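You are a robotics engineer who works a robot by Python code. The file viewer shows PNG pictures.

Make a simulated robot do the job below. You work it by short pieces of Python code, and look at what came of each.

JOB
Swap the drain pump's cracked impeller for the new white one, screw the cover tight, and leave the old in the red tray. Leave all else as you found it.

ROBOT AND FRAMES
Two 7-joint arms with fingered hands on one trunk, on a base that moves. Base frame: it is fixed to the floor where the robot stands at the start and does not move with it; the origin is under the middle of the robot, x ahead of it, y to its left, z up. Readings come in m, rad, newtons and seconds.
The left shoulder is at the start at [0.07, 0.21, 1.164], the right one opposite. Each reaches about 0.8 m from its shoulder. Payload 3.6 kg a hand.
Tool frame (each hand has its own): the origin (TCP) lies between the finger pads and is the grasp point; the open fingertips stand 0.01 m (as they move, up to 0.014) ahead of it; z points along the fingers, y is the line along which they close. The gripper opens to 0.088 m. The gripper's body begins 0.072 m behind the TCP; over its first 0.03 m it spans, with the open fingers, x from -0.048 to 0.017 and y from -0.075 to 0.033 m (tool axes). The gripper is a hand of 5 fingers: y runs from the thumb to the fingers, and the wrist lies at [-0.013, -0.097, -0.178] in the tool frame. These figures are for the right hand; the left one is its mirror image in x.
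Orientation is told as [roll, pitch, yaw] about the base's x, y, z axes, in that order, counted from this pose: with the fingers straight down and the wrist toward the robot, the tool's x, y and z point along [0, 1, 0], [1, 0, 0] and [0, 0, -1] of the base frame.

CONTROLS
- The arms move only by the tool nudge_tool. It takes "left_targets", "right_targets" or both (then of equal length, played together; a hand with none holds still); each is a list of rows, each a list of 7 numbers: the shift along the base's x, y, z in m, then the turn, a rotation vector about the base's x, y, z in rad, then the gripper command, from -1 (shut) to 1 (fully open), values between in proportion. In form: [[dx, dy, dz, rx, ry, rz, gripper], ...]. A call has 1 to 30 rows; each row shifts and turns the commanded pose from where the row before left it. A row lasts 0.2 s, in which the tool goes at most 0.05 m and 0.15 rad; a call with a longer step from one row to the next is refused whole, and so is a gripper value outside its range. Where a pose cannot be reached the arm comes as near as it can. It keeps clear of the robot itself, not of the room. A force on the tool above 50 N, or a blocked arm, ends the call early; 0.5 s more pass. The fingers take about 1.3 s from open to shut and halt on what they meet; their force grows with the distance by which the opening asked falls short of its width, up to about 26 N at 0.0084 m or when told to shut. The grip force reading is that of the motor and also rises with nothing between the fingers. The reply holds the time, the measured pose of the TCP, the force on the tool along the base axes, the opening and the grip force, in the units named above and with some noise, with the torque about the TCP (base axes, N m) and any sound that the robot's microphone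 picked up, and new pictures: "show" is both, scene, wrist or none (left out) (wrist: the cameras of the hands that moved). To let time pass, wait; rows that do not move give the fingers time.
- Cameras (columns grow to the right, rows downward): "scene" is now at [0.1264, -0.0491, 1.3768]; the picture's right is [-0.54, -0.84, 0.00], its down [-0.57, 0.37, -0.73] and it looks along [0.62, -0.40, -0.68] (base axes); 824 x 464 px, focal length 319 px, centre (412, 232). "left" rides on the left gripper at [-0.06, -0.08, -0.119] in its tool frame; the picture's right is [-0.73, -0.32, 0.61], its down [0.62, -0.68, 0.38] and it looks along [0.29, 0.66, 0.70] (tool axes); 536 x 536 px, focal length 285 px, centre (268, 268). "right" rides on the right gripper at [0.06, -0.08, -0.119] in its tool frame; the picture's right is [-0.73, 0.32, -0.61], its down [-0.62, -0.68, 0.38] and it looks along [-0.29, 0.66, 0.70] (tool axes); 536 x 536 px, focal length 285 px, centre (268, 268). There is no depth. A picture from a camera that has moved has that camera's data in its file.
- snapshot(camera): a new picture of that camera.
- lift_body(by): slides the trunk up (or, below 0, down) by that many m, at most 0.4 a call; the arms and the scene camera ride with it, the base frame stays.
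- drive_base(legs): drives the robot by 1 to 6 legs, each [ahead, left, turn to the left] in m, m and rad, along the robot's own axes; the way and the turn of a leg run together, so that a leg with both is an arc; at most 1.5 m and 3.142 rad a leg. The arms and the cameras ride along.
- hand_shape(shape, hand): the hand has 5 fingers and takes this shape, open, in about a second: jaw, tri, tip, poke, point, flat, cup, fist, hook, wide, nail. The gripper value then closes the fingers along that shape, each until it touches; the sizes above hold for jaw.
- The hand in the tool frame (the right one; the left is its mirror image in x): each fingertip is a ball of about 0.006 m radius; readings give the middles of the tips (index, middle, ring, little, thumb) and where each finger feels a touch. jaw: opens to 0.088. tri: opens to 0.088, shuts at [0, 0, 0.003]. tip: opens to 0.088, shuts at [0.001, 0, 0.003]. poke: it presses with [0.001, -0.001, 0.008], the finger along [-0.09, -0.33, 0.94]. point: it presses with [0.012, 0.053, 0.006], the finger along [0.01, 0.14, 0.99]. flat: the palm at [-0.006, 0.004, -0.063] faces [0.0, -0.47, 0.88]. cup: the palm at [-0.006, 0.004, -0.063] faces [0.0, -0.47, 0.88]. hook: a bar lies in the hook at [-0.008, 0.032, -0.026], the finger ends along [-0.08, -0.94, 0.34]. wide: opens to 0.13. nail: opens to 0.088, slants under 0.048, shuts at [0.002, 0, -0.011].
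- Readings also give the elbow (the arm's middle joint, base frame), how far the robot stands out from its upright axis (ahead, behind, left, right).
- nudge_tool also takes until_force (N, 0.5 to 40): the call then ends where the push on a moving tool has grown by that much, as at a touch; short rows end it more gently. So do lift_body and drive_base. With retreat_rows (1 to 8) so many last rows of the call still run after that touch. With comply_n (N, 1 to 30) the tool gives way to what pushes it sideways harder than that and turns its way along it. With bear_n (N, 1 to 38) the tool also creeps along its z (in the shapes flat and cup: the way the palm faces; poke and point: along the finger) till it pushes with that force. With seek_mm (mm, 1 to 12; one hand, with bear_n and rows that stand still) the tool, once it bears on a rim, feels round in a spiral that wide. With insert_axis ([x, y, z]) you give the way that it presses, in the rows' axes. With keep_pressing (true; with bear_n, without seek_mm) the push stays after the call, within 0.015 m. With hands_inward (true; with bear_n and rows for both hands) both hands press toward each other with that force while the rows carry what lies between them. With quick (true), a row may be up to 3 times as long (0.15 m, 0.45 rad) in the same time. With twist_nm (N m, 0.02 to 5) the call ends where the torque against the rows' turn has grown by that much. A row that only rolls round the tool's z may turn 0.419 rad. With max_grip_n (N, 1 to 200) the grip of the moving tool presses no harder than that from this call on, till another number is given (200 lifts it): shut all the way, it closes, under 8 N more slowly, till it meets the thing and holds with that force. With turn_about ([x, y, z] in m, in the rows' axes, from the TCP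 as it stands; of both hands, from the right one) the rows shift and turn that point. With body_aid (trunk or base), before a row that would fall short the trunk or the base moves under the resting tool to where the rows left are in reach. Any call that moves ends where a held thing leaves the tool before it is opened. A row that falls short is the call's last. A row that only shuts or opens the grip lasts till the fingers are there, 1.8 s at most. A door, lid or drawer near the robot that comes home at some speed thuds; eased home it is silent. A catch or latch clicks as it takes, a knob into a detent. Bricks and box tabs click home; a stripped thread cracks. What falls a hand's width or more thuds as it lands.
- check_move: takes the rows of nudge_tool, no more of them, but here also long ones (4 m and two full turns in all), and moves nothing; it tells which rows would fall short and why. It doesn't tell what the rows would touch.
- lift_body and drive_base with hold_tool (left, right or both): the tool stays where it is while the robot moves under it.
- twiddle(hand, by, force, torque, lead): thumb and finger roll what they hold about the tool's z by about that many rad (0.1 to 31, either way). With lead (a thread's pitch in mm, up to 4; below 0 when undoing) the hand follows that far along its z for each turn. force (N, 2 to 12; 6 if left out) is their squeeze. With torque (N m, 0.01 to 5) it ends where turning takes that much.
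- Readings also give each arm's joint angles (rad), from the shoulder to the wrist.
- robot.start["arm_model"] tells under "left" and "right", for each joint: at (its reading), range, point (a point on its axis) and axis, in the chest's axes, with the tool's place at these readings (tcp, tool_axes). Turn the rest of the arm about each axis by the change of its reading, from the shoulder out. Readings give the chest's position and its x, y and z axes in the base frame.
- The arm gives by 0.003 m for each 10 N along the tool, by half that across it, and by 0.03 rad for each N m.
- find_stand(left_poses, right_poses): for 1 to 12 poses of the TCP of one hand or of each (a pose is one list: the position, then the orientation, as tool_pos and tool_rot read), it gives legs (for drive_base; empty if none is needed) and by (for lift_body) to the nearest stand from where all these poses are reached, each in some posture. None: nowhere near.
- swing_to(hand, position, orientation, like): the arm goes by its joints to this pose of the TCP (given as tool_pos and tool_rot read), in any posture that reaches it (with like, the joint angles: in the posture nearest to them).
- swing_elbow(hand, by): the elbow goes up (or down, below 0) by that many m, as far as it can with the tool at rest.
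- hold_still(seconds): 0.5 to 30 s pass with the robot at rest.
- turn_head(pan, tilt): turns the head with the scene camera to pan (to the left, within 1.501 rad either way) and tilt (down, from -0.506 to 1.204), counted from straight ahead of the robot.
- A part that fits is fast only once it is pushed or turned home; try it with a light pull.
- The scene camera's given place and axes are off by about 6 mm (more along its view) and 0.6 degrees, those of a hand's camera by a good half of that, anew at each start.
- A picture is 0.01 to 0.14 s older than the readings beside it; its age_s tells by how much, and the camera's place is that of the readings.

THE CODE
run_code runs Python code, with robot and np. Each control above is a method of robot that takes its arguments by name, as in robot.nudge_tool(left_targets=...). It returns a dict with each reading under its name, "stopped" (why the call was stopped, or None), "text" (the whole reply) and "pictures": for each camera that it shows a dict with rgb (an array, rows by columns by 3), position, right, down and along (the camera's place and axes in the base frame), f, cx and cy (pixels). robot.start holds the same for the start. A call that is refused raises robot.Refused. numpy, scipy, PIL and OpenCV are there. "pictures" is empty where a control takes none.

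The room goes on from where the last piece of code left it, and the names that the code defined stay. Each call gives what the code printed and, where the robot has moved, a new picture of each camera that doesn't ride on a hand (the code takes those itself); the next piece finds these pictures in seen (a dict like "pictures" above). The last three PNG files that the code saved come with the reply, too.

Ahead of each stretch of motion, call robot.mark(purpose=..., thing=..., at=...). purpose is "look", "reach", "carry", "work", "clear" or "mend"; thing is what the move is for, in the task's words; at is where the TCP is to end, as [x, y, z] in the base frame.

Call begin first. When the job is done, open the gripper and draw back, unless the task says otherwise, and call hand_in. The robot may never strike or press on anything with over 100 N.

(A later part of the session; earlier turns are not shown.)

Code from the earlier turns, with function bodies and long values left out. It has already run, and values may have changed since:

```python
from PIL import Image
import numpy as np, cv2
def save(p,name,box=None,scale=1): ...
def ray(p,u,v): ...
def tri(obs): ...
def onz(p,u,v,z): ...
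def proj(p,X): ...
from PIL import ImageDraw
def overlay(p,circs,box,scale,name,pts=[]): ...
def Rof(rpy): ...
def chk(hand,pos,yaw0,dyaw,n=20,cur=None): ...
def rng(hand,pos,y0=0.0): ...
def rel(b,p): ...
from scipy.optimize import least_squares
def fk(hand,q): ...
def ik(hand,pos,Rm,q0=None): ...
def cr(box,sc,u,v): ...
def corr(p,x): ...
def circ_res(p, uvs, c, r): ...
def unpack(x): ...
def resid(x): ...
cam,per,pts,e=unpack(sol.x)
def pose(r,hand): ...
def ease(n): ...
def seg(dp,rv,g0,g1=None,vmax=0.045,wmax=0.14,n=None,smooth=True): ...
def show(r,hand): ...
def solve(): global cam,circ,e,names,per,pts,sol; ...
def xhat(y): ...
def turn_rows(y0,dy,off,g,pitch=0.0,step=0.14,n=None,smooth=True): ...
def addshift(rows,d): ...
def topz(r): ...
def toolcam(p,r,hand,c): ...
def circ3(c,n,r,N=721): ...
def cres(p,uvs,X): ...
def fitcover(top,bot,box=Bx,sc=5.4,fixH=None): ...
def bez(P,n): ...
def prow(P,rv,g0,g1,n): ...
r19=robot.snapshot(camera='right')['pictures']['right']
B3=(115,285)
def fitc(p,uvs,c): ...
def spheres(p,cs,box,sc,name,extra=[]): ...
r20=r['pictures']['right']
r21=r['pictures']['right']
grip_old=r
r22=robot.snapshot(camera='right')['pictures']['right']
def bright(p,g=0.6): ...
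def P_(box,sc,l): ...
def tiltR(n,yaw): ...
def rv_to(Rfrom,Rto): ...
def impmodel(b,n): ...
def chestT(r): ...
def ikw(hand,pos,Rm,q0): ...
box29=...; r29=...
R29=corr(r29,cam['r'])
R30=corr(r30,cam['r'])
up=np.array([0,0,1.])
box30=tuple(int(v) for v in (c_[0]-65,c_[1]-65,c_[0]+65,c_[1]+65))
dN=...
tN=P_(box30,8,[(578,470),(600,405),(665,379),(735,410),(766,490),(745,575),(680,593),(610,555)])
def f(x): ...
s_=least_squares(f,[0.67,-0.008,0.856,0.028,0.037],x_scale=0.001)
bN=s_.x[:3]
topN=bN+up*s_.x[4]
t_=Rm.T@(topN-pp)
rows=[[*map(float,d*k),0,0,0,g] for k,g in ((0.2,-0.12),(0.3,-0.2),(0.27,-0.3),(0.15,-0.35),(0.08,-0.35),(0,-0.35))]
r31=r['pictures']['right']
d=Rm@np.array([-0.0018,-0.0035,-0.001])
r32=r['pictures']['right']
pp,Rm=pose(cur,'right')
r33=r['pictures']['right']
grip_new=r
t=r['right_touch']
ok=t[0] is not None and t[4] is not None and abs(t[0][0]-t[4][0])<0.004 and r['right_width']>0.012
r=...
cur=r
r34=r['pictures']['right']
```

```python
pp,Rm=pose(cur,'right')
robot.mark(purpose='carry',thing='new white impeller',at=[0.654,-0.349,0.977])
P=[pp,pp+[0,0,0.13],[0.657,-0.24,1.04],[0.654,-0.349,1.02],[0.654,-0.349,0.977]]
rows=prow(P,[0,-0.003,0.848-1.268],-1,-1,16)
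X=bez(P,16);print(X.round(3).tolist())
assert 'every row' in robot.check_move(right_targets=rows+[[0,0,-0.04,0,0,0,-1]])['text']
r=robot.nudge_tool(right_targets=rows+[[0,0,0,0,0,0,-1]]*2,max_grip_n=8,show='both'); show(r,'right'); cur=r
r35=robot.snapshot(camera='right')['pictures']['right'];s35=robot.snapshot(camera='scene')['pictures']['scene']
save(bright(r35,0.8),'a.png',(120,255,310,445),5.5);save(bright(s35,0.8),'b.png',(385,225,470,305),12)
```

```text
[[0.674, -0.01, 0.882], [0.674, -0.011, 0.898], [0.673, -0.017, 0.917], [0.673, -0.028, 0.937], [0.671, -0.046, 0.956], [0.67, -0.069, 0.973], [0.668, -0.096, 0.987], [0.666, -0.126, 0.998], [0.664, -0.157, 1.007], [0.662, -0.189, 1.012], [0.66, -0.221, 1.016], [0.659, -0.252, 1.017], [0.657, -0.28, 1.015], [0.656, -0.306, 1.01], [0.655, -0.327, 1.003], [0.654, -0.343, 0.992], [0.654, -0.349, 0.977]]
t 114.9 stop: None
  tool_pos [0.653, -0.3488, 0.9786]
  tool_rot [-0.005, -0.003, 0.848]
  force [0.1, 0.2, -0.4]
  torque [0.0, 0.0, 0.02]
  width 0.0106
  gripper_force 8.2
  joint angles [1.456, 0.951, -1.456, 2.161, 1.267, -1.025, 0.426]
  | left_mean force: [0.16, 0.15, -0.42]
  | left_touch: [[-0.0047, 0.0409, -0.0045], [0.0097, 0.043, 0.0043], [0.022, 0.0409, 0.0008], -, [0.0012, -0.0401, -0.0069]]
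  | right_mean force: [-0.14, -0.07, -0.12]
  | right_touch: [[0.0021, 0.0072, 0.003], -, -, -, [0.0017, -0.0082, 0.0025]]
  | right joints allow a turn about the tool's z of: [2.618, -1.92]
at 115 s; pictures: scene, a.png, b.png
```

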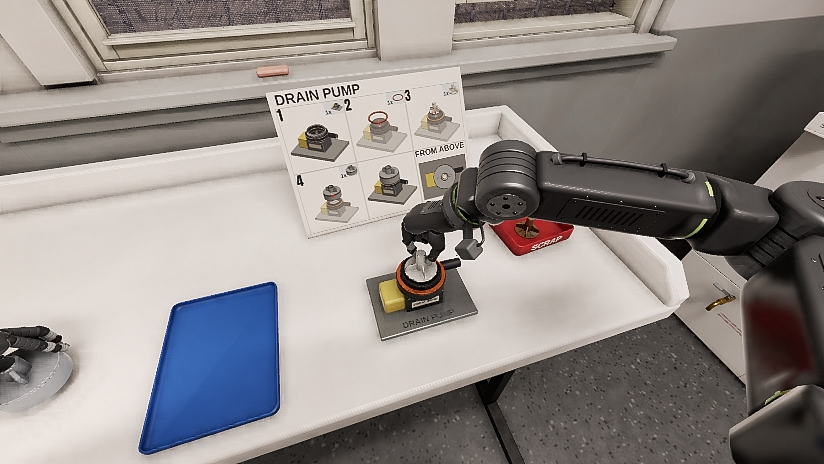

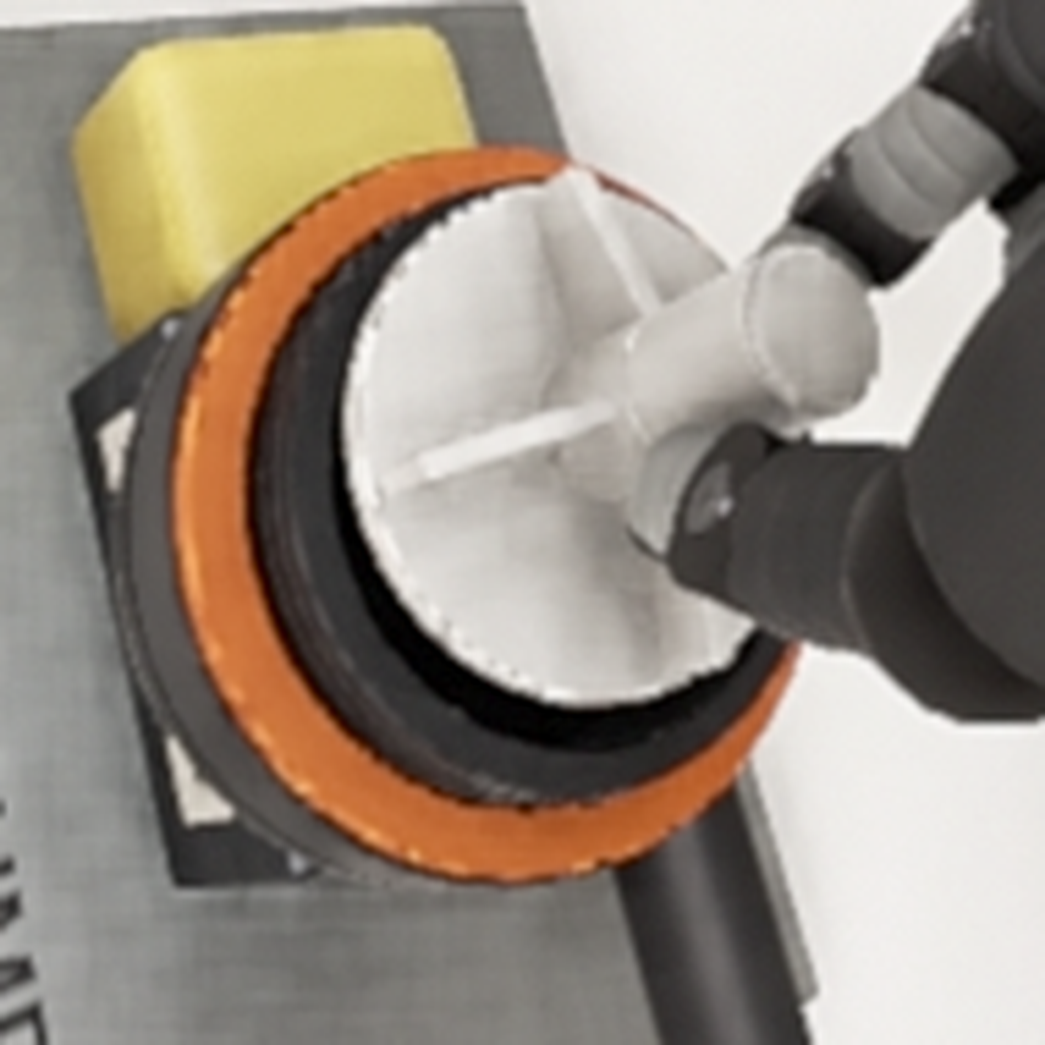

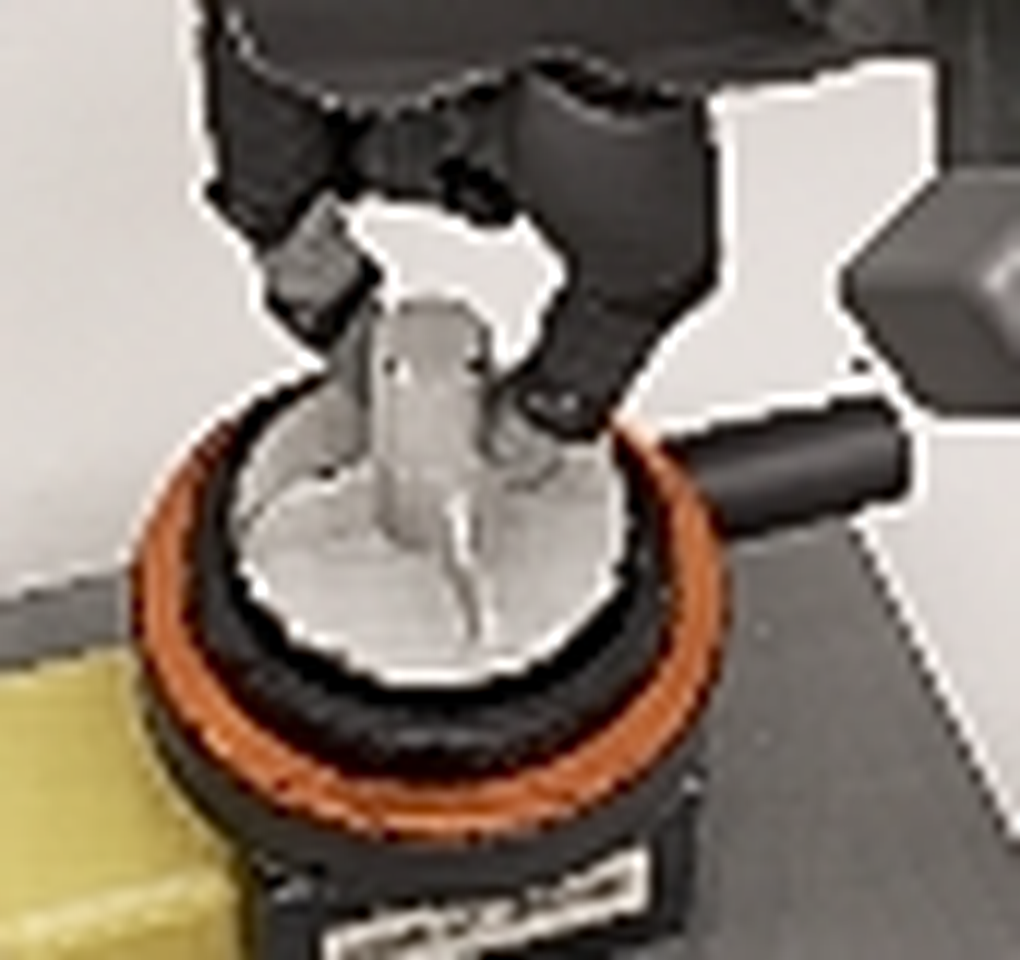

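```python
from scipy.ndimage import map_coordinates, gaussian_filter
def edge_pts(p,c,rad,chan,sign,search=5,ths=None,minc=25,n=(0,0,1)):
    X=circ3(c,n,rad,145)[:-1];U=proj(p,X);out=[]
    C0=proj(p,np.array(c))
    for i in range(len(U)):
        tg=U[(i+1)%len(U)]-U[i-1];nn=np.array([-tg[1],tg[0]])/np.linalg.norm(tg)
        if nn@(U[i]-C0)<0: nn=-nn
        s=np.arange(-search,search+.01,0.1);Q=U[i]+np.outer(s,nn)
        if Q.min()<2 or Q.max()>533: continue
        v=map_coordinates(chan,[Q[:,1]-.5,Q[:,0]-.5],order=3);g=sign*np.gradient(v,0.1);k=np.argmax(g)
        if 2<k<len(s)-3 and g[k]>minc: out.append(Q[k])
    return np.array(out)
def orange(p):
    a=np.array(p['rgb']).astype(float);return gaussian_filter(np.clip(a[...,0]-a[...,1],0,None),0.4)
def gray(p): return gaussian_filter(np.array(p['rgb']).astype(float).mean(2),0.4)
def fit_h(p,U,c0,rad,zs=0.001):
    f=lambda x:np.r_[cres(p,U,circ3(x,[0,0,1],rad))/0.4,(x[2]-c0[2])/zs*3]
    s_=least_squares(f,c0,x_scale=0.001,loss='cauchy');return s_.x,np.median(np.abs(s_.fun))*0.4
def seal(p,c0=(0.6556,-0.349,0.9262),zs=0.001):
    c=np.array(c0);ch=orange(p)
    for sr in (6,3):
        U=edge_pts(p,c,0.0431,ch,-1,sr,minc=14);c,e_=fit_h(p,U,np.r_[c[:2],c0[2]],0.0431,zs)
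    return c,e_,U
for nm,p_ in (('r19',r19),('r20',r20),('r21',r21),('r22',r22),('r29',r29),('r35',r35)):
    Pc=corr(p_,cam['r']);c,e_,U=seal(Pc);c2,e2,_=seal(Pc,zs=0.05);print(nm,c.round(4),round(e_,2),len(U),c2.round(4),round(e2,2))
R20=corr(r20,cam['r']);R35=corr(r35,cam['r'])
B20=(130,250)
print('old top r20',onz(R20,*cr(B20,5,709,353),0.953),'shaft r29',onz(R29,*cr(box29,8,502,467),0.9295))
B35=(120,255)
d35=P_(B35,5.5,[(520,182),(440,215),(375,290),(341,400),(355,520),(420,630),(510,690),(600,708),(690,685),(750,635),(640,195),(710,250)])
t35=P_(B35,5.5,[(738,300),(755,255),(805,239),(855,270),(878,335),(862,395),(815,416),(765,380)])
def fitimp(Pc,dd,tt,b0,tz=None):
    def f(x):
        n=np.array([x[3],x[4],1.]);n/=np.linalg.norm(n);b=x[:3]
        return np.r_[cres(Pc,dd,circ3(b-n*0.001,n,0.0278))/0.5,cres(Pc,tt,circ3(b+n*0.0371,n,0.008))/0.5,(b[2]-b0[2])/0.0007,x[3]/0.03,x[4]/0.03]
    s_=least_squares(f,np.r_[b0,0,0],x_scale=[.001]*3+[.02]*2);return s_.x,s_.fun
pp,Rm=pose(cur,'right')
x,fu=fitimp(R35,d35,t35,pp+[0,0,-0.0267]);print('new',x.round(4),fu.round(1),'tool',(Rm.T@(x[:3]-pp)).round(4))
for q in [(572,170),(425,463),(700,650)]:
    v=onz(R35,*cr(B35,5.5,*q),x[2]+0.008)-x[:3];print('vane',np.hypot(*v[:2]).round(4),np.degrees(np.arctan2(v[1],v[0]))%90)
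```

```text
r19 [ 0.6579 -0.3497  0.9248] 0.19 107 [ 0.6579 -0.3497  0.9248] 0.19
r20 [ 0.6562 -0.3488  0.9244] 0.2 92 [ 0.6562 -0.3488  0.9244] 0.2
r21 [ 0.6564 -0.3491  0.924 ] 0.21 95 [ 0.6564 -0.3491  0.9241] 0.23
r22 [ 0.6566 -0.3493  0.9254] 0.21 102 [ 0.6566 -0.3493  0.9254] 0.21
r29 [ 0.6566 -0.3479  0.923 ] 0.12 124 [ 0.6567 -0.3479  0.923 ] 0.11
r35 [ 0.6564 -0.3506  0.9228] 0.18 103 [ 0.6564 -0.3506  0.9228] 0.18
old top r20 [ 0.6545 -0.3494  0.953 ] shaft r29 [ 0.6552 -0.3477  0.9295]
new [ 0.6478 -0.349   0.9518 -0.0079  0.0146] [-0.  -0.4 -1.1 -0.1  0.7  0.8 -0.4 -0.4  0.1  0.2  1.4 -1.  -0.4  0.
  0.3  0.7 -0.9 -0.8  1.  -0.6 -0.1 -0.3  0.5] tool [ 0.0039 -0.0037  0.0267]
vane 0.0257 5.254446709248668
vane 0.0244 5.122560742976503
vane 0.0242 2.4712791957626195
at 115 s; pictures: none, as the robot has not moved
```

```python
print(cur['right_fingertips'],grip_old['right_fingertips'])
# calibrate on r19, r20: old impeller concentric with the seal
for nm,p_,dd,tt in (('r19',r19,P_(B3,7,[(520,252),(620,278),(690,340),(752,540),(720,650),(660,740),(540,782)]),P_(B3,7,[(615,440),(640,382),(700,366),(755,392),(772,450),(750,510),(695,532),(640,508)])),
                    ('r20',r20,None,P_(B20,5,[(648,330),(665,288),(700,275),(745,300),(767,360),(757,410),(720,428),(672,400)]))):
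    Pc=corr(p_,cam['r']);c,_,_=seal(Pc)
    for lab,uv,z0,r0_ in (('disc',dd,0.915,0.028),('top',tt,0.952,0.008)):
        if uv is None: continue
        s_=least_squares(lambda x:cres(Pc,uv,circ3([c[0],c[1],x[0]],[0,0,1],x[1])),[z0,r0_],x_scale=0.001);print(nm,lab,'dz',(s_.x[0]-c[2]).round(4),'r',s_.x[1].round(4),s_.fun.round(1))
# new impeller, automatic edges, free size-based depth
def disc_auto(Pc,c0,rad):
    c=np.array(c0);ch=gray(Pc)
    for sr in (5,2.5):
        U=edge_pts(Pc,c,rad,ch,-1,sr,minc=25);c,e_=fit_h(Pc,U,c,rad,0.05)
    return c,e_,U
for rad in (0.0275,0.028,0.0285):
    c,e_,U=disc_auto(R35,[0.648,-0.349,0.951],rad);c30,e30,_=disc_auto(R30,bN-[0,0,0.001],rad);c33,_,_=disc_auto(corr(r33,cam['r']),bN-[0,0,0.001],rad)
    p33,R33=pose(grip_new,'right')
    print(rad,'r35',c.round(4),round(e_,2),len(U),'tool',(Rm.T@(c-pp)).round(4),'| r30',c30.round(4),'| r33',c33.round(4),(R33.T@(c33-p33)).round(4))
p21,R21m=pose(grip_old,'right');R21=corr(r21,cam['r'])
for z in (0.949,0.951,0.953): print('old top r21',z,onz(R21,271.4,317.4,z),(R21m.T@(onz(R21,271.4,317.4,z)-p21)).round(4))
for z in (0.984,0.986,0.988): print('new top r35',z,onz(R35,266.9,314.6,z),(Rm.T@(onz(R35,266.9,314.6,z)-pp)).round(4))
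S35=corr(s35,cam['s']);cs,_,_=seal(S35);print('scene seal',cs.round(4))
for z in (0.946,0.949,0.952):
    U=edge_pts(S35,[0.651,-0.348,z],0.028,gray(S35),-1,3,minc=25);print('scene disc',fit_h(S35,U,[0.651,-0.348,z],0.028,0.00001)[0].round(4),len(U))
```

```text
[[0.0007, 0.0115, 0.0035], [-0.0075, -0.0022, -0.0491], [-0.021, -0.004, -0.0552], [-0.0315, -0.005, -0.0587], [0.0012, -0.012, 0.0019]] [[0.0097, 0.0083, 0.0025], [-0.0062, 0.0108, 0.0029], [-0.0208, -0.0052, -0.0543], [-0.0306, -0.0064, -0.0582], [0.0014, -0.0102, 0.0019]]
r19 disc dz -0.0105 r 0.0276 [ 0.7  0.5 -0.3 -0.5 -0.6  0.9 -0.7]
r19 top dz 0.0269 r 0.0081 [ 0.3 -0.  -0.9  0.4  0.3  0.2 -0.2  0.1]
r20 top dz 0.027 r 0.008 [-0.1 -0.2 -0.1  0.1 -0.3  0.3  0.3 -0.1]
0.0275 r35 [ 0.6484 -0.3491  0.9497] 0.13 101 tool [ 0.0034 -0.0034  0.0289] | r30 [ 0.6722 -0.0091  0.8538] | r33 [ 0.6721 -0.0109  0.8543] [ 0.0014 -0.0013  0.0274]
0.028 r35 [ 0.6501 -0.3487  0.947 ] 0.13 101 tool [ 0.0024 -0.002   0.0316] | r30 [ 0.6736 -0.0081  0.8504] | r33 [ 0.6735 -0.0099  0.8516] [0.0003 0.0001 0.0301]
0.0285 r35 [ 0.6518 -0.3483  0.9444] 0.17 101 tool [ 0.0014 -0.0006  0.0342] | r30 [ 0.6751 -0.007   0.8471] | r33 [ 0.6749 -0.0089  0.849 ] [-0.0007  0.0015  0.0327]
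old top r21 0.949 [ 0.6583 -0.3487  0.949 ] [-0.0004  0.0034 -0.0054]
old top r21 0.951 [ 0.6565 -0.349   0.951 ] [ 0.0007  0.002  -0.0074]
old top r21 0.953 [ 0.6547 -0.3494  0.953 ] [ 0.0018  0.0005 -0.0094]
new top r35 0.984 [ 0.6513 -0.3478  0.984 ] [ 0.0019 -0.0004 -0.0054]
new top r35 0.986 [ 0.6496 -0.3482  0.986 ] [ 0.0029 -0.0018 -0.0074]
new top r35 0.988 [ 0.6478 -0.3486  0.988 ] [ 0.004  -0.0033 -0.0094]
scene seal [ 0.6592 -0.3496  0.9208]
scene disc [ 0.6519 -0.3473  0.946 ] 133
scene disc [ 0.6498 -0.3469  0.949 ] 129
scene disc [ 0.6476 -0.3465  0.952 ] 136
at 115 s; pictures: none, as the robot has not moved
```

```python
def disc5(Pc,c0,rad=0.0277,name=None):
    c=np.array(c0,float);n=np.array([0,0,1.]);ch=gray(Pc)
    for sr in (5,2.5):
        U=edge_pts(Pc,c,rad,ch,-1,sr,minc=25,n=n)
        f=lambda x:cres(Pc,U,circ3(x[:3],[x[3],x[4],1],rad))/0.3
        s_=least_squares(f,np.r_[c,n[:2]/n[2]],x_scale=[.001]*3+[.02]*2,loss='cauchy');c=s_.x[:3];n=np.array([s_.x[3],s_.x[4],1.])
    good=np.abs(s_.fun)<2
    f=lambda x:cres(Pc,U[good],circ3(x[:3],[x[3],x[4],1],rad))/0.3
    s_=least_squares(f,s_.x,x_scale=[.001]*3+[.02]*2);sd=np.sqrt(np.diag(np.linalg.inv(s_.jac.T@s_.jac)))
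    return s_.x,sd,good.sum(),U[good]
for nm,Pc,c0 in (('r30',R30,[0.672,-0.009,0.854]),('r32',corr(r32,cam['r']),[0.674,-0.011,0.854]),('r33',corr(r33,cam['r']),[0.672,-0.011,0.854]),('r35',R35,[0.649,-0.349,0.949])):
    x,sd,k,U=disc5(Pc,c0);print(nm,x.round(4),sd.round(4),k)
n=np.array([x[3],x[4],1.]);n/=np.linalg.norm(n)
print('tool',Rm.T@(x[:3]-pp),Rm.T@n)
im=Image.fromarray(np.array(r35['rgb'])).crop((120,255,310,445)).resize((1045,1045),Image.BICUBIC);d_=ImageDraw.Draw(im)
for q in (U-[120,255])*5.5: d_.ellipse([q[0]-2,q[1]-2,q[0]+2,q[1]+2],fill='cyan')
for X,col in impmodel(x[:3]+n*0.0005,n)[1:]:
    for q in (proj(R35,X)-[120,255])*5.5: d_.ellipse([q[0]-1,q[1]-1,q[0]+1,q[1]+1],fill=col)
im.save('a.png')
```

```text
r30 [ 0.6732 -0.0084  0.8513 -0.0256 -0.0112] [0.0001 0.0001 0.0002 0.005  0.0047] 97
r32 [ 0.6734 -0.0106  0.8525 -0.0038 -0.0087] [0.0001 0.0001 0.0002 0.0036 0.0035] 85
r33 [ 6.727e-01 -1.040e-02  8.531e-01 -1.400e-03 -6.000e-04] [0.0001 0.0001 0.0002 0.0001 0.0033] 83
r35 [ 0.6492 -0.3489  0.9486 -0.0189  0.0103] [0.0001 0.     0.0002 0.0045 0.0035] 93
tool [ 0.00292003 -0.00269592  0.02997672] [ 0.0160201  -0.00179396 -0.99987006]
at 115 s; pictures: a.png
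```

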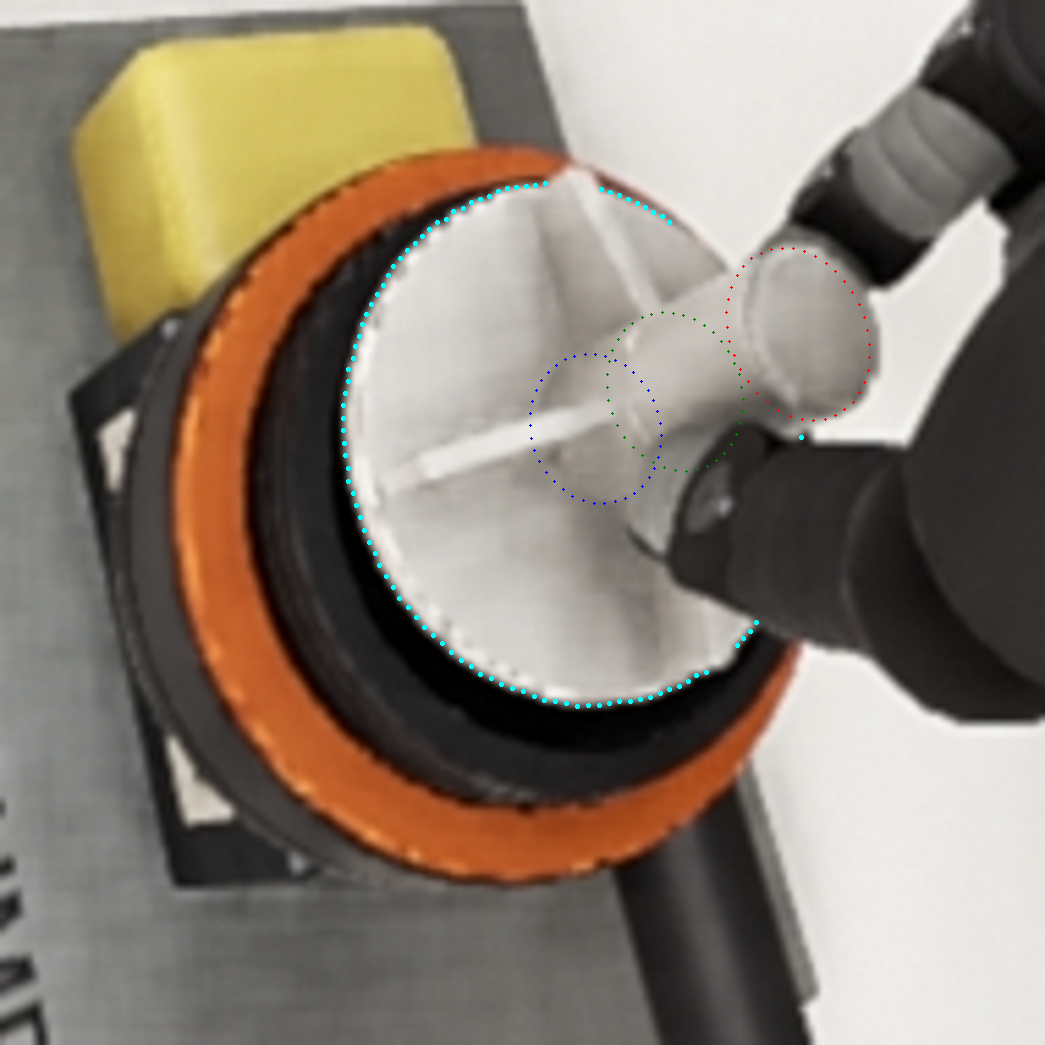

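```python
robot.mark(purpose='carry',thing='new white impeller',at=[0.6594,-0.3507,0.9636])
rows=[[0.0035,-0.001,-0.002,0.002,0.003,0.015,-1],[0.0029,-0.0009,-0.003,0.002,0.003,0.015,-1],[0,0,-0.004,0,0,0,-1],[0,0,-0.004,0,0,0,-1],[0,0,-0.002,0,0,0,-1],[0,0,0,0,0,0,-1]]
r=robot.nudge_tool(right_targets=rows,max_grip_n=8,until_force=3,show='wrist'); show(r,'right'); cur=r
r36=robot.snapshot(camera='right')['pictures']['right'];R36=corr(r36,cam['r'])
pp,Rm=pose(cur,'right')
def relmeas(Pc,pp,Rm):
    c,e_,_=seal(Pc,(0.6564,-0.3500,0.9235))
    x,sd,k,U=disc5(Pc,pp+Rm@np.array([0.0029,-0.0027,0.03]))
    print('seal',c.round(4),'disc',x.round(4),k,'offset',(c-x[:3]).round(4),'in tool',(Rm.T@(x[:3]-pp)).round(4));return c,x
c,x=relmeas(R36,pp,Rm)
spheres(dict(R36,rgb=bright(r36,0.8)),[],(120,250,310,440),5.5,'a.png',[(circ3([c[0],c[1],x[2]],[0,0,1],0.0277,90),'red')])
```

```text
t 116.3 stop: None
  tool_pos [0.6604, -0.3512, 0.963]
  tool_rot [-0.001, -0.006, 0.876]
  force [-1.3, 0.2, -0.3]
  torque [0.01, 0.0, 0.01]
  width 0.0106
  gripper_force 8.1
  joint angles [1.421, 0.949, -1.466, 2.117, 1.272, -0.979, 0.354]
  | left_touch: [[-0.0054, 0.0412, -0.0034], [0.0093, 0.0428, 0.0043], [0.0221, 0.0417, 0.0003], -, [0.0011, -0.04, -0.0074]]
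  | right_touch: [[0.0017, 0.0067, 0.0028], -, -, -, [0.0013, -0.0081, 0.0015]]
  | right joints allow a turn about the tool's z of: [2.793, -1.92]
seal [ 0.6572 -0.3496  0.925 ] disc [ 0.6585 -0.35    0.9351 -0.0084 -0.0294] 79 offset [-0.0013  0.0003 -0.0102] in tool [ 0.0023 -0.0005  0.0278]
at 116 s; pictures: scene, a.png
```

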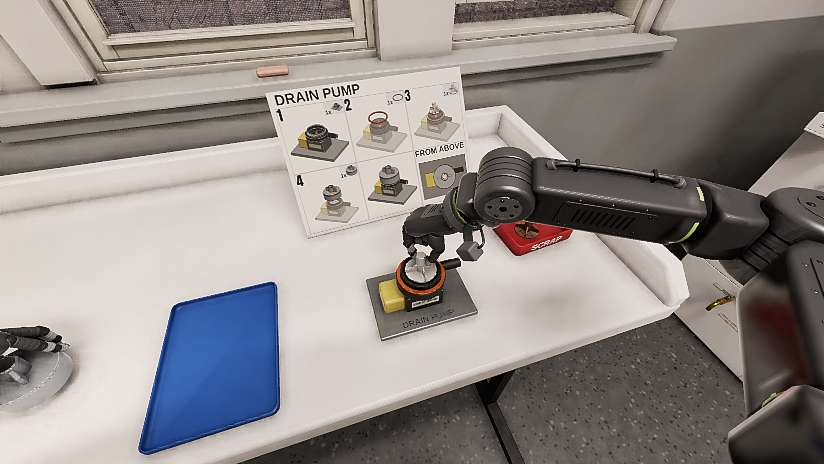

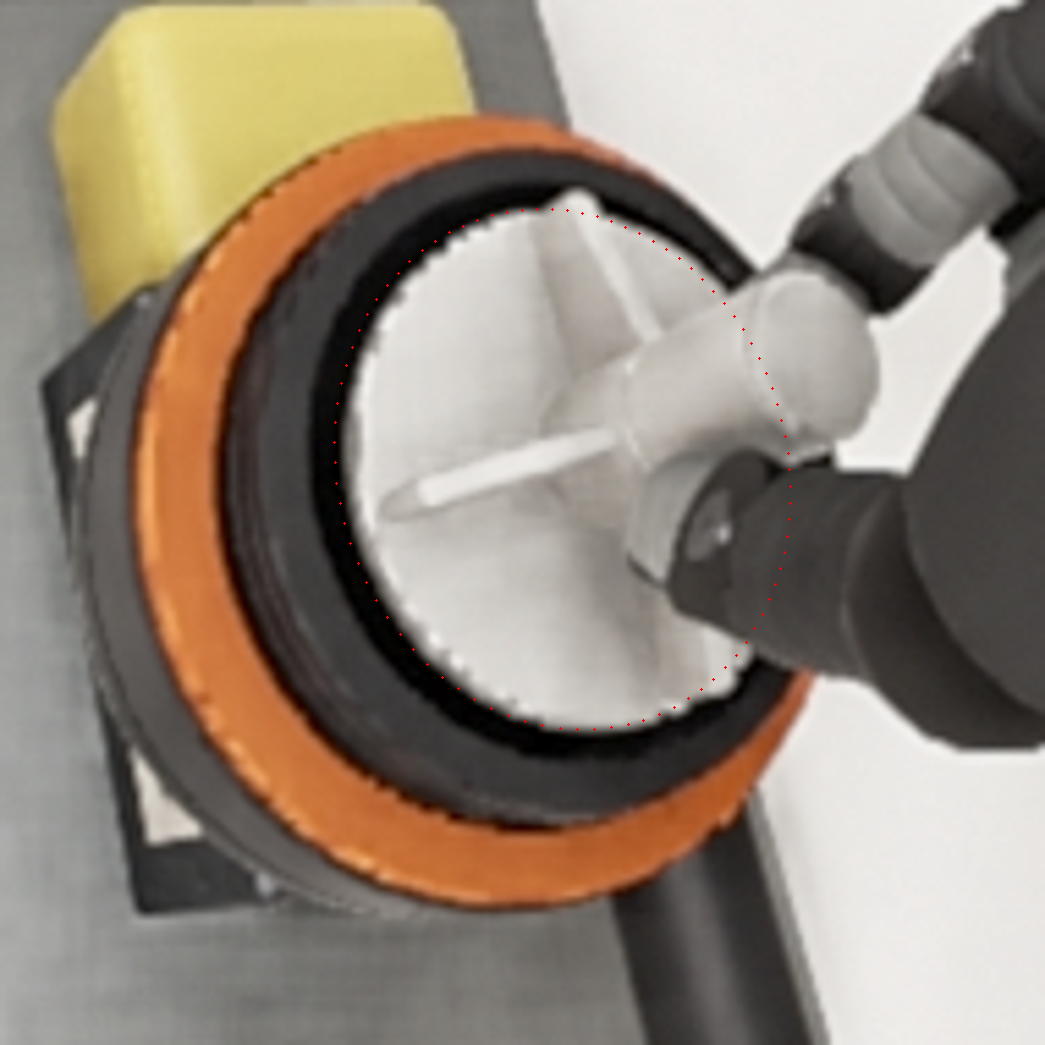

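```python
robot.mark(purpose='work',thing='push the new impeller onto the shaft',at=[0.6598,-0.351,0.942])
rows=[[-0.0006,0.0002,-0.002,0,0,0,-1]]+[[0,0,-0.002,0,0,0,-1]]*12
r=robot.nudge_tool(right_targets=rows,max_grip_n=8,until_force=4,show='wrist'); show(r,'right'); cur=r
r37=robot.snapshot(camera='right')['pictures']['right'];R37=corr(r37,cam['r'])
pp,Rm=pose(cur,'right')
c,_,_=seal(R37,(0.6564,-0.3500,0.9235));print(c)
spheres(dict(R37,rgb=bright(r37,0.8)),[],(120,240,310,430),5.5,'a.png',[(circ3(c+[0,0,-0.0105],[0,0,1],0.0277,90),'red'),(circ3(c+[0,0,0.027],[0,0,1],0.008,40),'red')])
```

```text
t 119.5 stop: stopped in row 13 (right hand): the force on the tool changed by as much as was asked; the commanded pose now lies on the row's line, as far along as the tool got
  tool_pos [0.6591, -0.3509, 0.941]
  tool_rot [-0.001, -0.006, 0.876]
  force [0.4, -1.3, 0.9]
  torque [0.04, 0.03, -0.01]
  width 0.0104
  gripper_force 7.9
  joint angles [1.374, 0.946, -1.484, 2.115, 1.215, -0.946, 0.365]
  | left_touch: [[-0.0053, 0.0406, -0.0038], [0.0095, 0.0432, 0.0043], [0.0218, 0.041, 0.0001], -, [0.0012, -0.0397, -0.0075]]
  | right_touch: [[0.0019, 0.0063, 0.0027], -, -, -, [0.0023, -0.0087, 0.0021]]
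  | right joints allow a turn about the tool's z of: [2.793, -1.92]
  | stopped in row 13 (right hand): the force on the tool changed by as much as was asked; the commanded pose now lies on the row's line, as far along as the tool got
[ 0.65726335 -0.3493227   0.92508163]
at 120 s; pictures: scene, a.png
```

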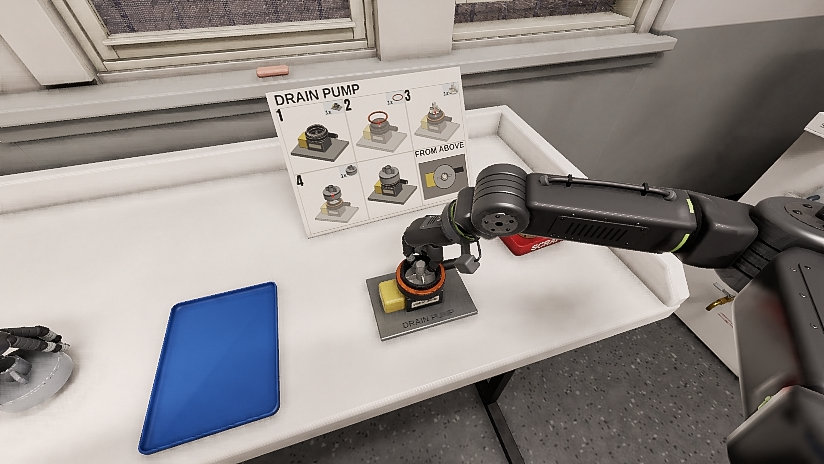

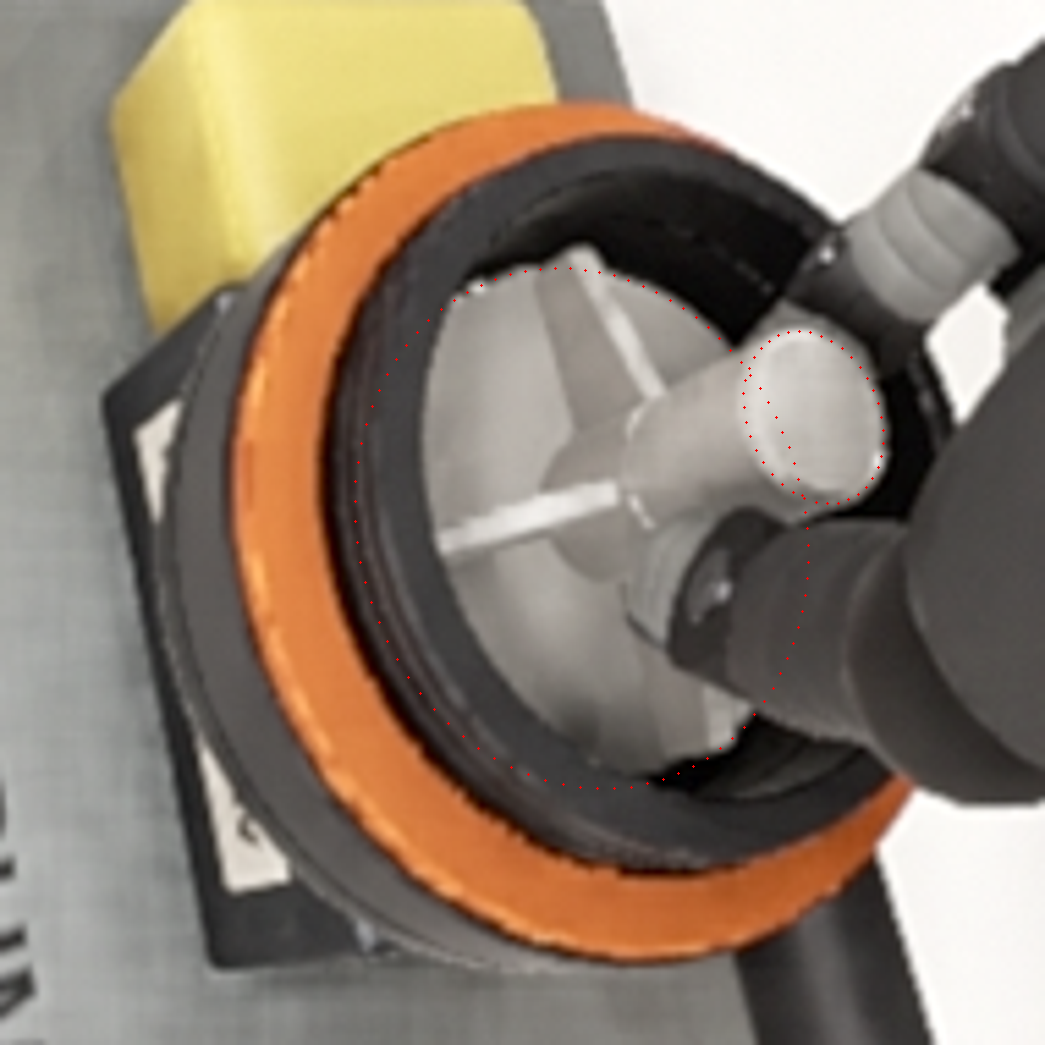

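```python
robot.mark(purpose='work',thing='press the new impeller home',at=[0.659,-0.351,0.940])
r=robot.nudge_tool(right_targets=[[0,0,0,0,0,0,-1]]*6,max_grip_n=10,bear_n=10,show='wrist'); show(r,'right'); cur=r
r38=robot.snapshot(camera='right')['pictures']['right'];R38=corr(r38,cam['r'])
c,_,_=seal(R38,(0.6564,-0.3500,0.9235));print(c)
spheres(dict(R38,rgb=bright(r38,0.8)),[],(120,240,310,430),5.5,'a.png',[(circ3(c+[0,0,-0.0105],[0,0,1],0.0277,90),'red'),(circ3(c+[0,0,0.027],[0,0,1],0.008,40),'red')])
```

```text
t 120.9 stop: None
  tool_pos [0.6603, -0.3498, 0.9397]
  tool_rot [-0.003, -0.008, 0.876]
  force [-0.3, -1.8, 9.1]
  torque [0.0, 0.06, -0.02]
  width 0.0118
  gripper_force 10.3
  joint angles [1.367, 0.944, -1.484, 2.11, 1.21, -0.941, 0.361]
  | left_mean force: [0.12, -0.08, -0.78]
  | left_touch: [[-0.0055, 0.0406, -0.0035], [0.0099, 0.0427, 0.0045], [0.0233, 0.0409, 0.0011], -, [0.0009, -0.0396, -0.0071]]
  | right_mean force: [-0.57, -2.24, 7.28]
  | right_touch: [[0.001, 0.0066, 0.0028], -, -, -, [0.0021, -0.0082, 0.0026]]
  | right joints allow a turn about the tool's z of: [2.793, -1.92]
[ 0.65725229 -0.34952135  0.92452389]
at 121 s; pictures: scene, a.png
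```

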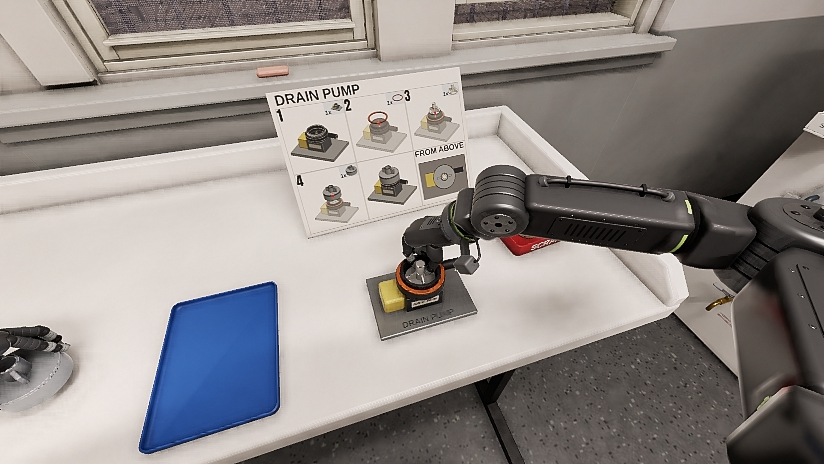

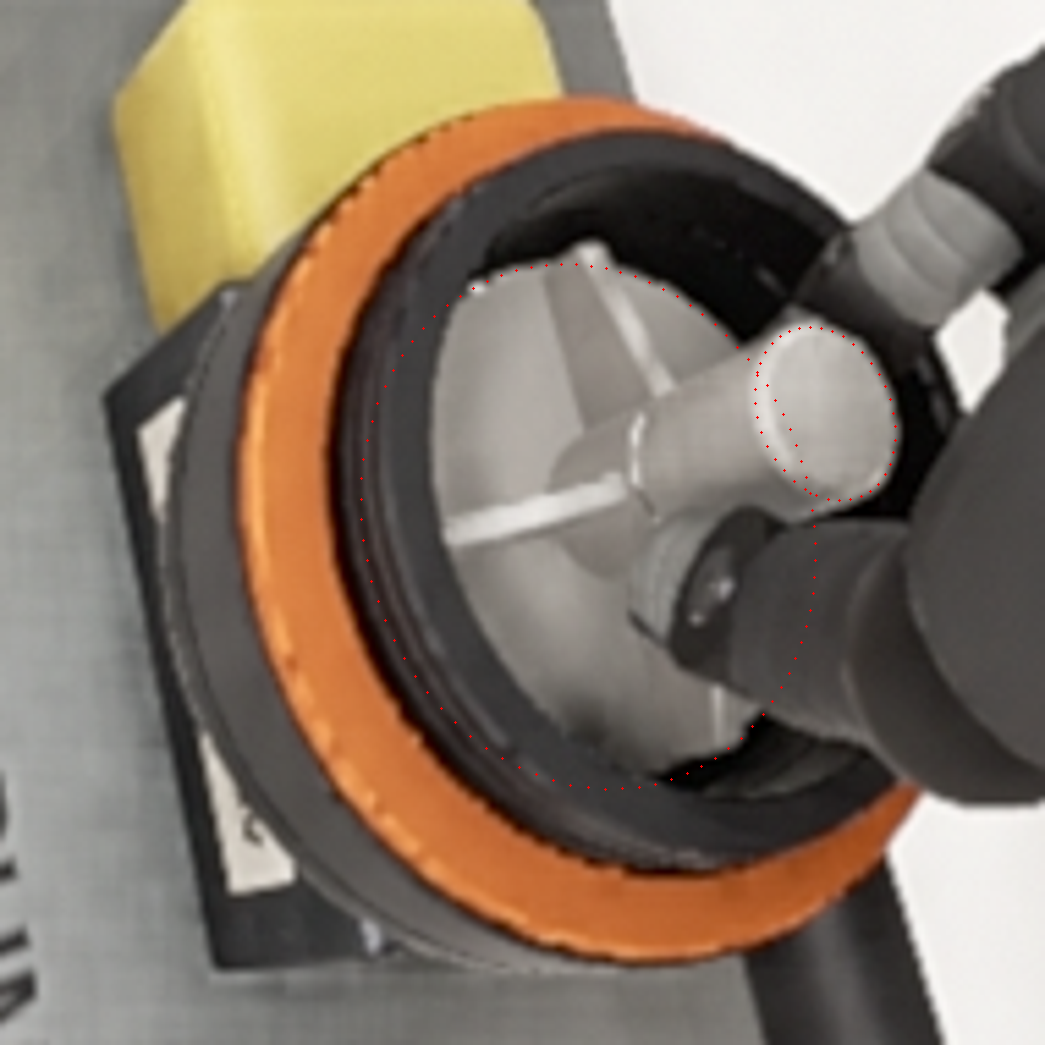

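```python
robot.mark(purpose='work',thing='check the new impeller with a light pull',at=[0.659,-0.350,0.944])
r=robot.nudge_tool(right_targets=[[0,0,0.0013,0,0,0,-1]]*4+[[0,0,0,0,0,0,-1]]*3,max_grip_n=10,show='wrist'); show(r,'right'); cur=r
r39=robot.snapshot(camera='right')['pictures']['right'];R39=corr(r39,cam['r'])
c,_,_=seal(R39,(0.6564,-0.3500,0.9235));print(c)
spheres(dict(R39,rgb=bright(r39,0.8)),[],(120,240,310,430),5.5,'a.png',[(circ3(c+[0,0,-0.0105],[0,0,1],0.0277,90),'red'),(circ3(c+[0,0,0.027],[0,0,1],0.008,40),'red')])
```

```text
t 122.4 stop: None
  tool_pos [0.6588, -0.3511, 0.9403]
  tool_rot [-0.003, -0.006, 0.876]
  force [1.6, -1.6, 0.6]
  torque [-0.02, 0.0, 0.0]
  width 0.0113
  gripper_force 10.1
  joint angles [1.37, 0.946, -1.482, 2.115, 1.211, -0.946, 0.363]
  | left_mean force: [0.04, 0.25, -0.28]
  | left_touch: [[-0.0045, 0.0416, -0.0044], [0.0097, 0.0423, 0.0042], [0.023, 0.0412, 0.0008], -, [0.0015, -0.0399, -0.007]]
  | right_mean force: [0.2, -1.5, 0.52]
  | right_touch: [[0.0007, 0.0071, 0.0024], -, -, -, [0.0026, -0.0079, 0.0012]]
  | right joints allow a turn about the tool's z of: [2.793, -1.92]
[ 0.65665674 -0.35048896  0.92407777]
at 122 s; pictures: scene, a.png
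```

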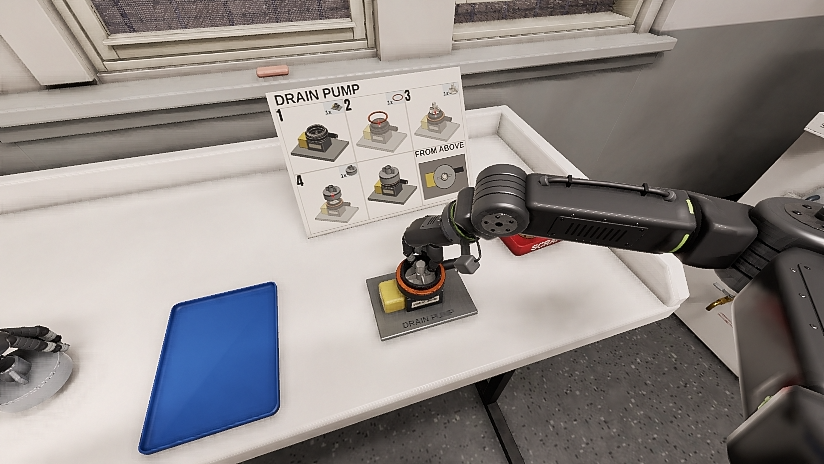

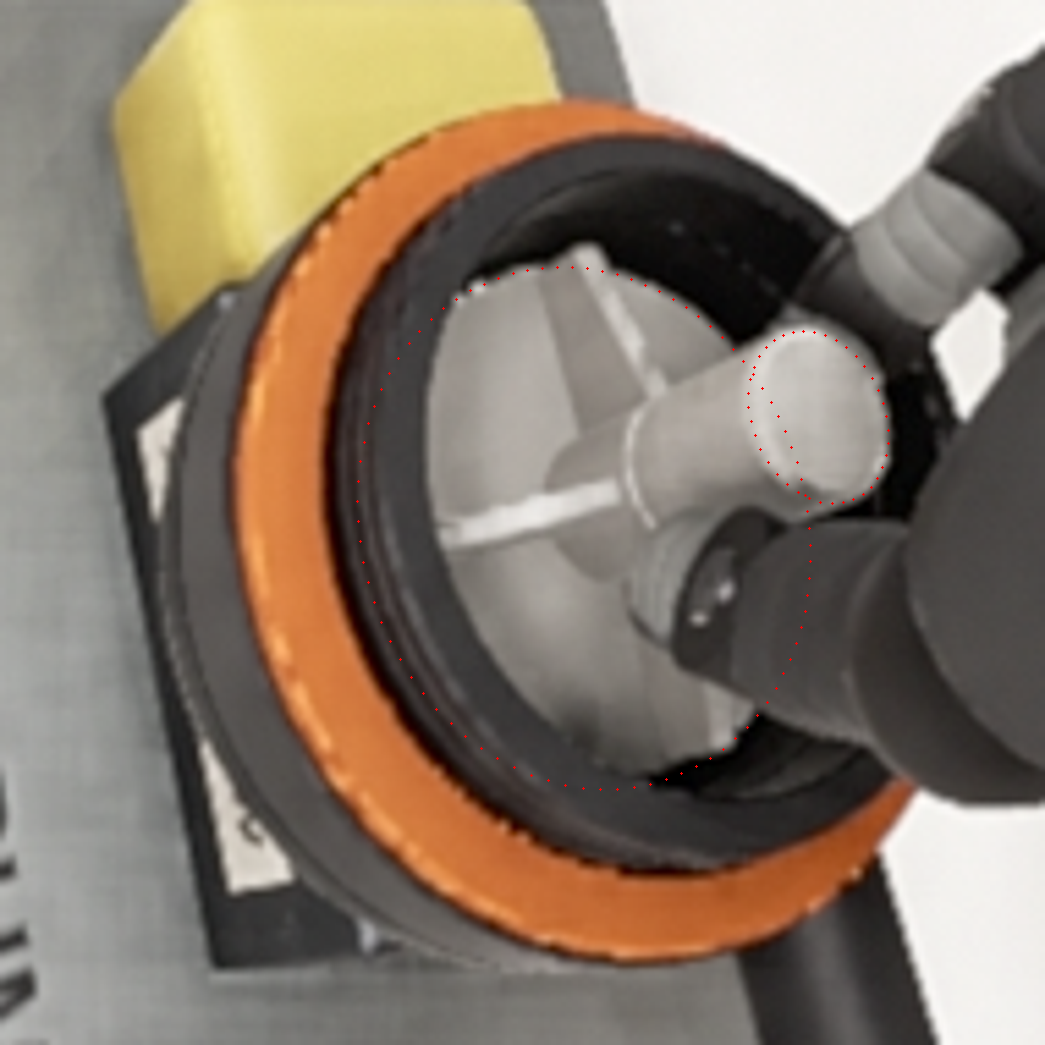

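```python
r=robot.nudge_tool(right_targets=[[0,-0.0003,0.001,0,0,0,-1]]*1+[[0,0,0.001,0,0,0,-1]]*3+[[0,0,0,0,0,0,-1]]*3,max_grip_n=10,until_force=3,show='wrist'); show(r,'right'); cur=r
r40=robot.snapshot(camera='right')['pictures']['right'];R40=corr(r40,cam['r'])
c,_,_=seal(R40,(0.6564,-0.3500,0.9235));print(c)
spheres(dict(R40,rgb=bright(r40,0.8)),[],(120,240,310,430),5.5,'a.png',[(circ3(c+[0,0,-0.0105],[0,0,1],0.0277,90),'red'),(circ3(c+[0,0,0.027],[0,0,1],0.008,40),'red')])
```

```text
t 124.2 stop: None
  tool_pos [0.6597, -0.3522, 0.9457]
  tool_rot [-0.003, -0.006, 0.876]
  force [-0.4, -0.4, 0.1]
  torque [-0.03, 0.01, -0.02]
  width 0.0113
  gripper_force 6.5
  joint angles [1.377, 0.946, -1.475, 2.115, 1.222, -0.955, 0.361]
  | left_mean force: [0.02, 0.18, -0.64]
  | left_touch: [[-0.0052, 0.0412, -0.0039], [0.0099, 0.0436, 0.0033], [0.0226, 0.0415, 0.001], -, [0.001, -0.0403, -0.0073]]
  | right_mean force: [-0.39, -0.73, -0.88]
  | right_touch: [[0.0022, 0.0069, 0.0027], -, -, -, [0.0026, -0.0073, 0.0021]]
  | right joints allow a turn about the tool's z of: [2.793, -1.92]
[ 0.65634668 -0.34890334  0.92357566]
at 124 s; pictures: scene, a.png
```

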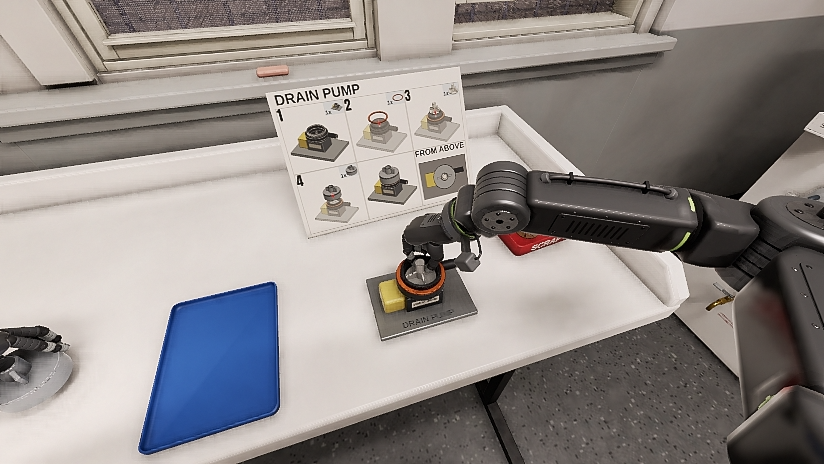

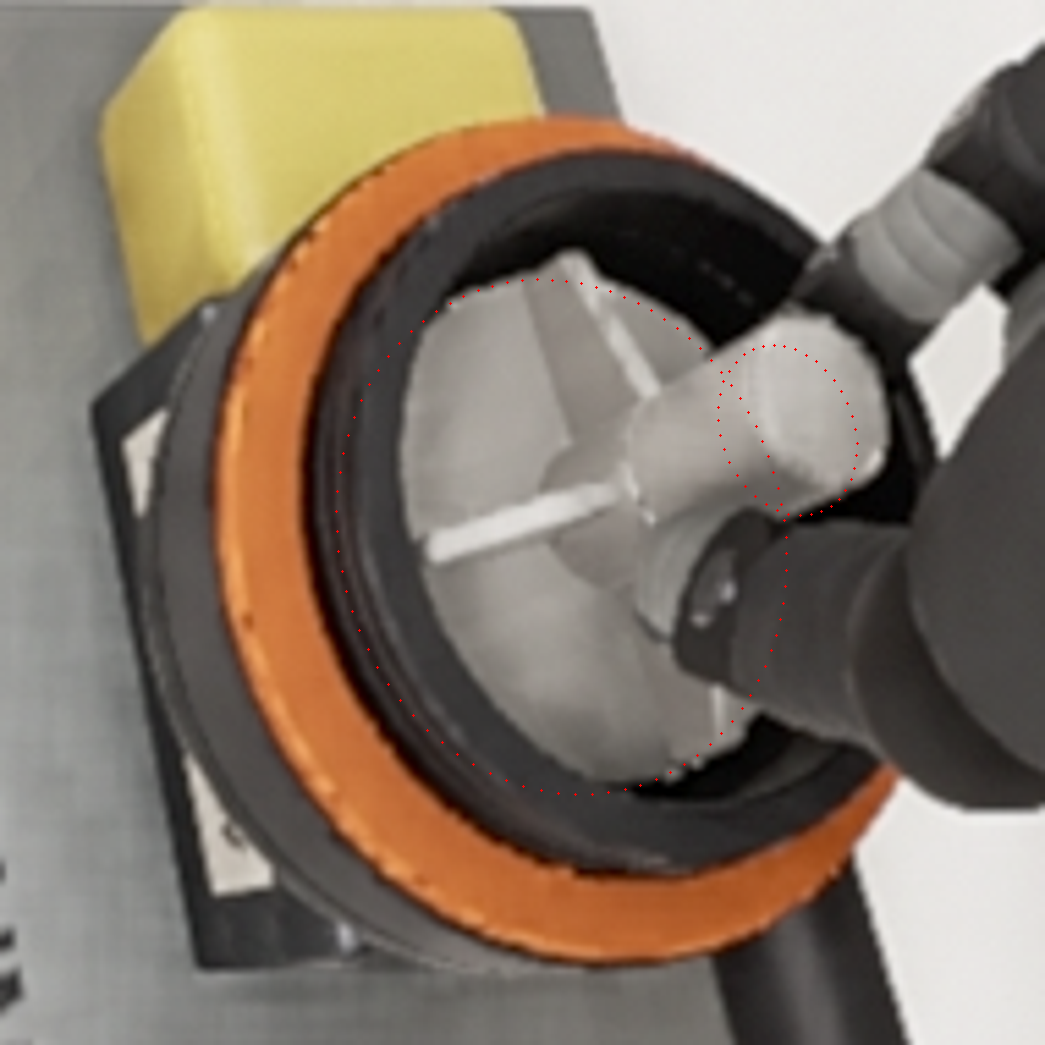

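```python
robot.mark(purpose='mend',thing='new white impeller',at=[0.6595,-0.3515,0.964])
r=robot.nudge_tool(right_targets=[[0,0,0.004,0,0,0,-1]]*4+[[0,0,0.0025,0,0,0,-1],[0,0,0,0,0,0,-1]],max_grip_n=8,until_force=4,show='wrist'); show(r,'right'); cur=r
r41=robot.snapshot(camera='right')['pictures']['right'];R41=corr(r41,cam['r'])
pp,Rm=pose(cur,'right')
c,x=relmeas(R41,pp,Rm)
spheres(dict(R41,rgb=bright(r41,0.8)),[],(120,250,310,440),5.5,'a.png',[(circ3([c[0],c[1],x[2]],[0,0,1],0.0277,90),'red')])
```

```text
t 125.7 stop: None
  tool_pos [0.6595, -0.3516, 0.9633]
  tool_rot [-0.003, -0.006, 0.876]
  force [-0.2, -0.5, -0.3]
  torque [-0.01, -0.02, -0.04]
  width 0.0119
  gripper_force 3.6
  joint angles [1.41, 0.946, -1.45, 2.121, 1.269, -0.99, 0.358]
  | left_touch: [[-0.0049, 0.0412, -0.004], [0.0101, 0.0422, 0.0033], [0.023, 0.0407, 0.001], -, [0.0006, -0.0401, -0.0061]]
  | right_touch: [[0.0021, 0.0067, 0.0032], -, -, -, [0.0019, -0.0073, 0.0018]]
  | right joints allow a turn about the tool's z of: [2.793, -1.92]
seal [ 0.657  -0.3492  0.9245] disc [ 0.6566 -0.3497  0.9365  0.0106  0.063 ] 89 offset [ 0.0003  0.0006 -0.012 ] in tool [ 0.0035 -0.0006  0.0268]
at 126 s; pictures: scene, a.png
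```

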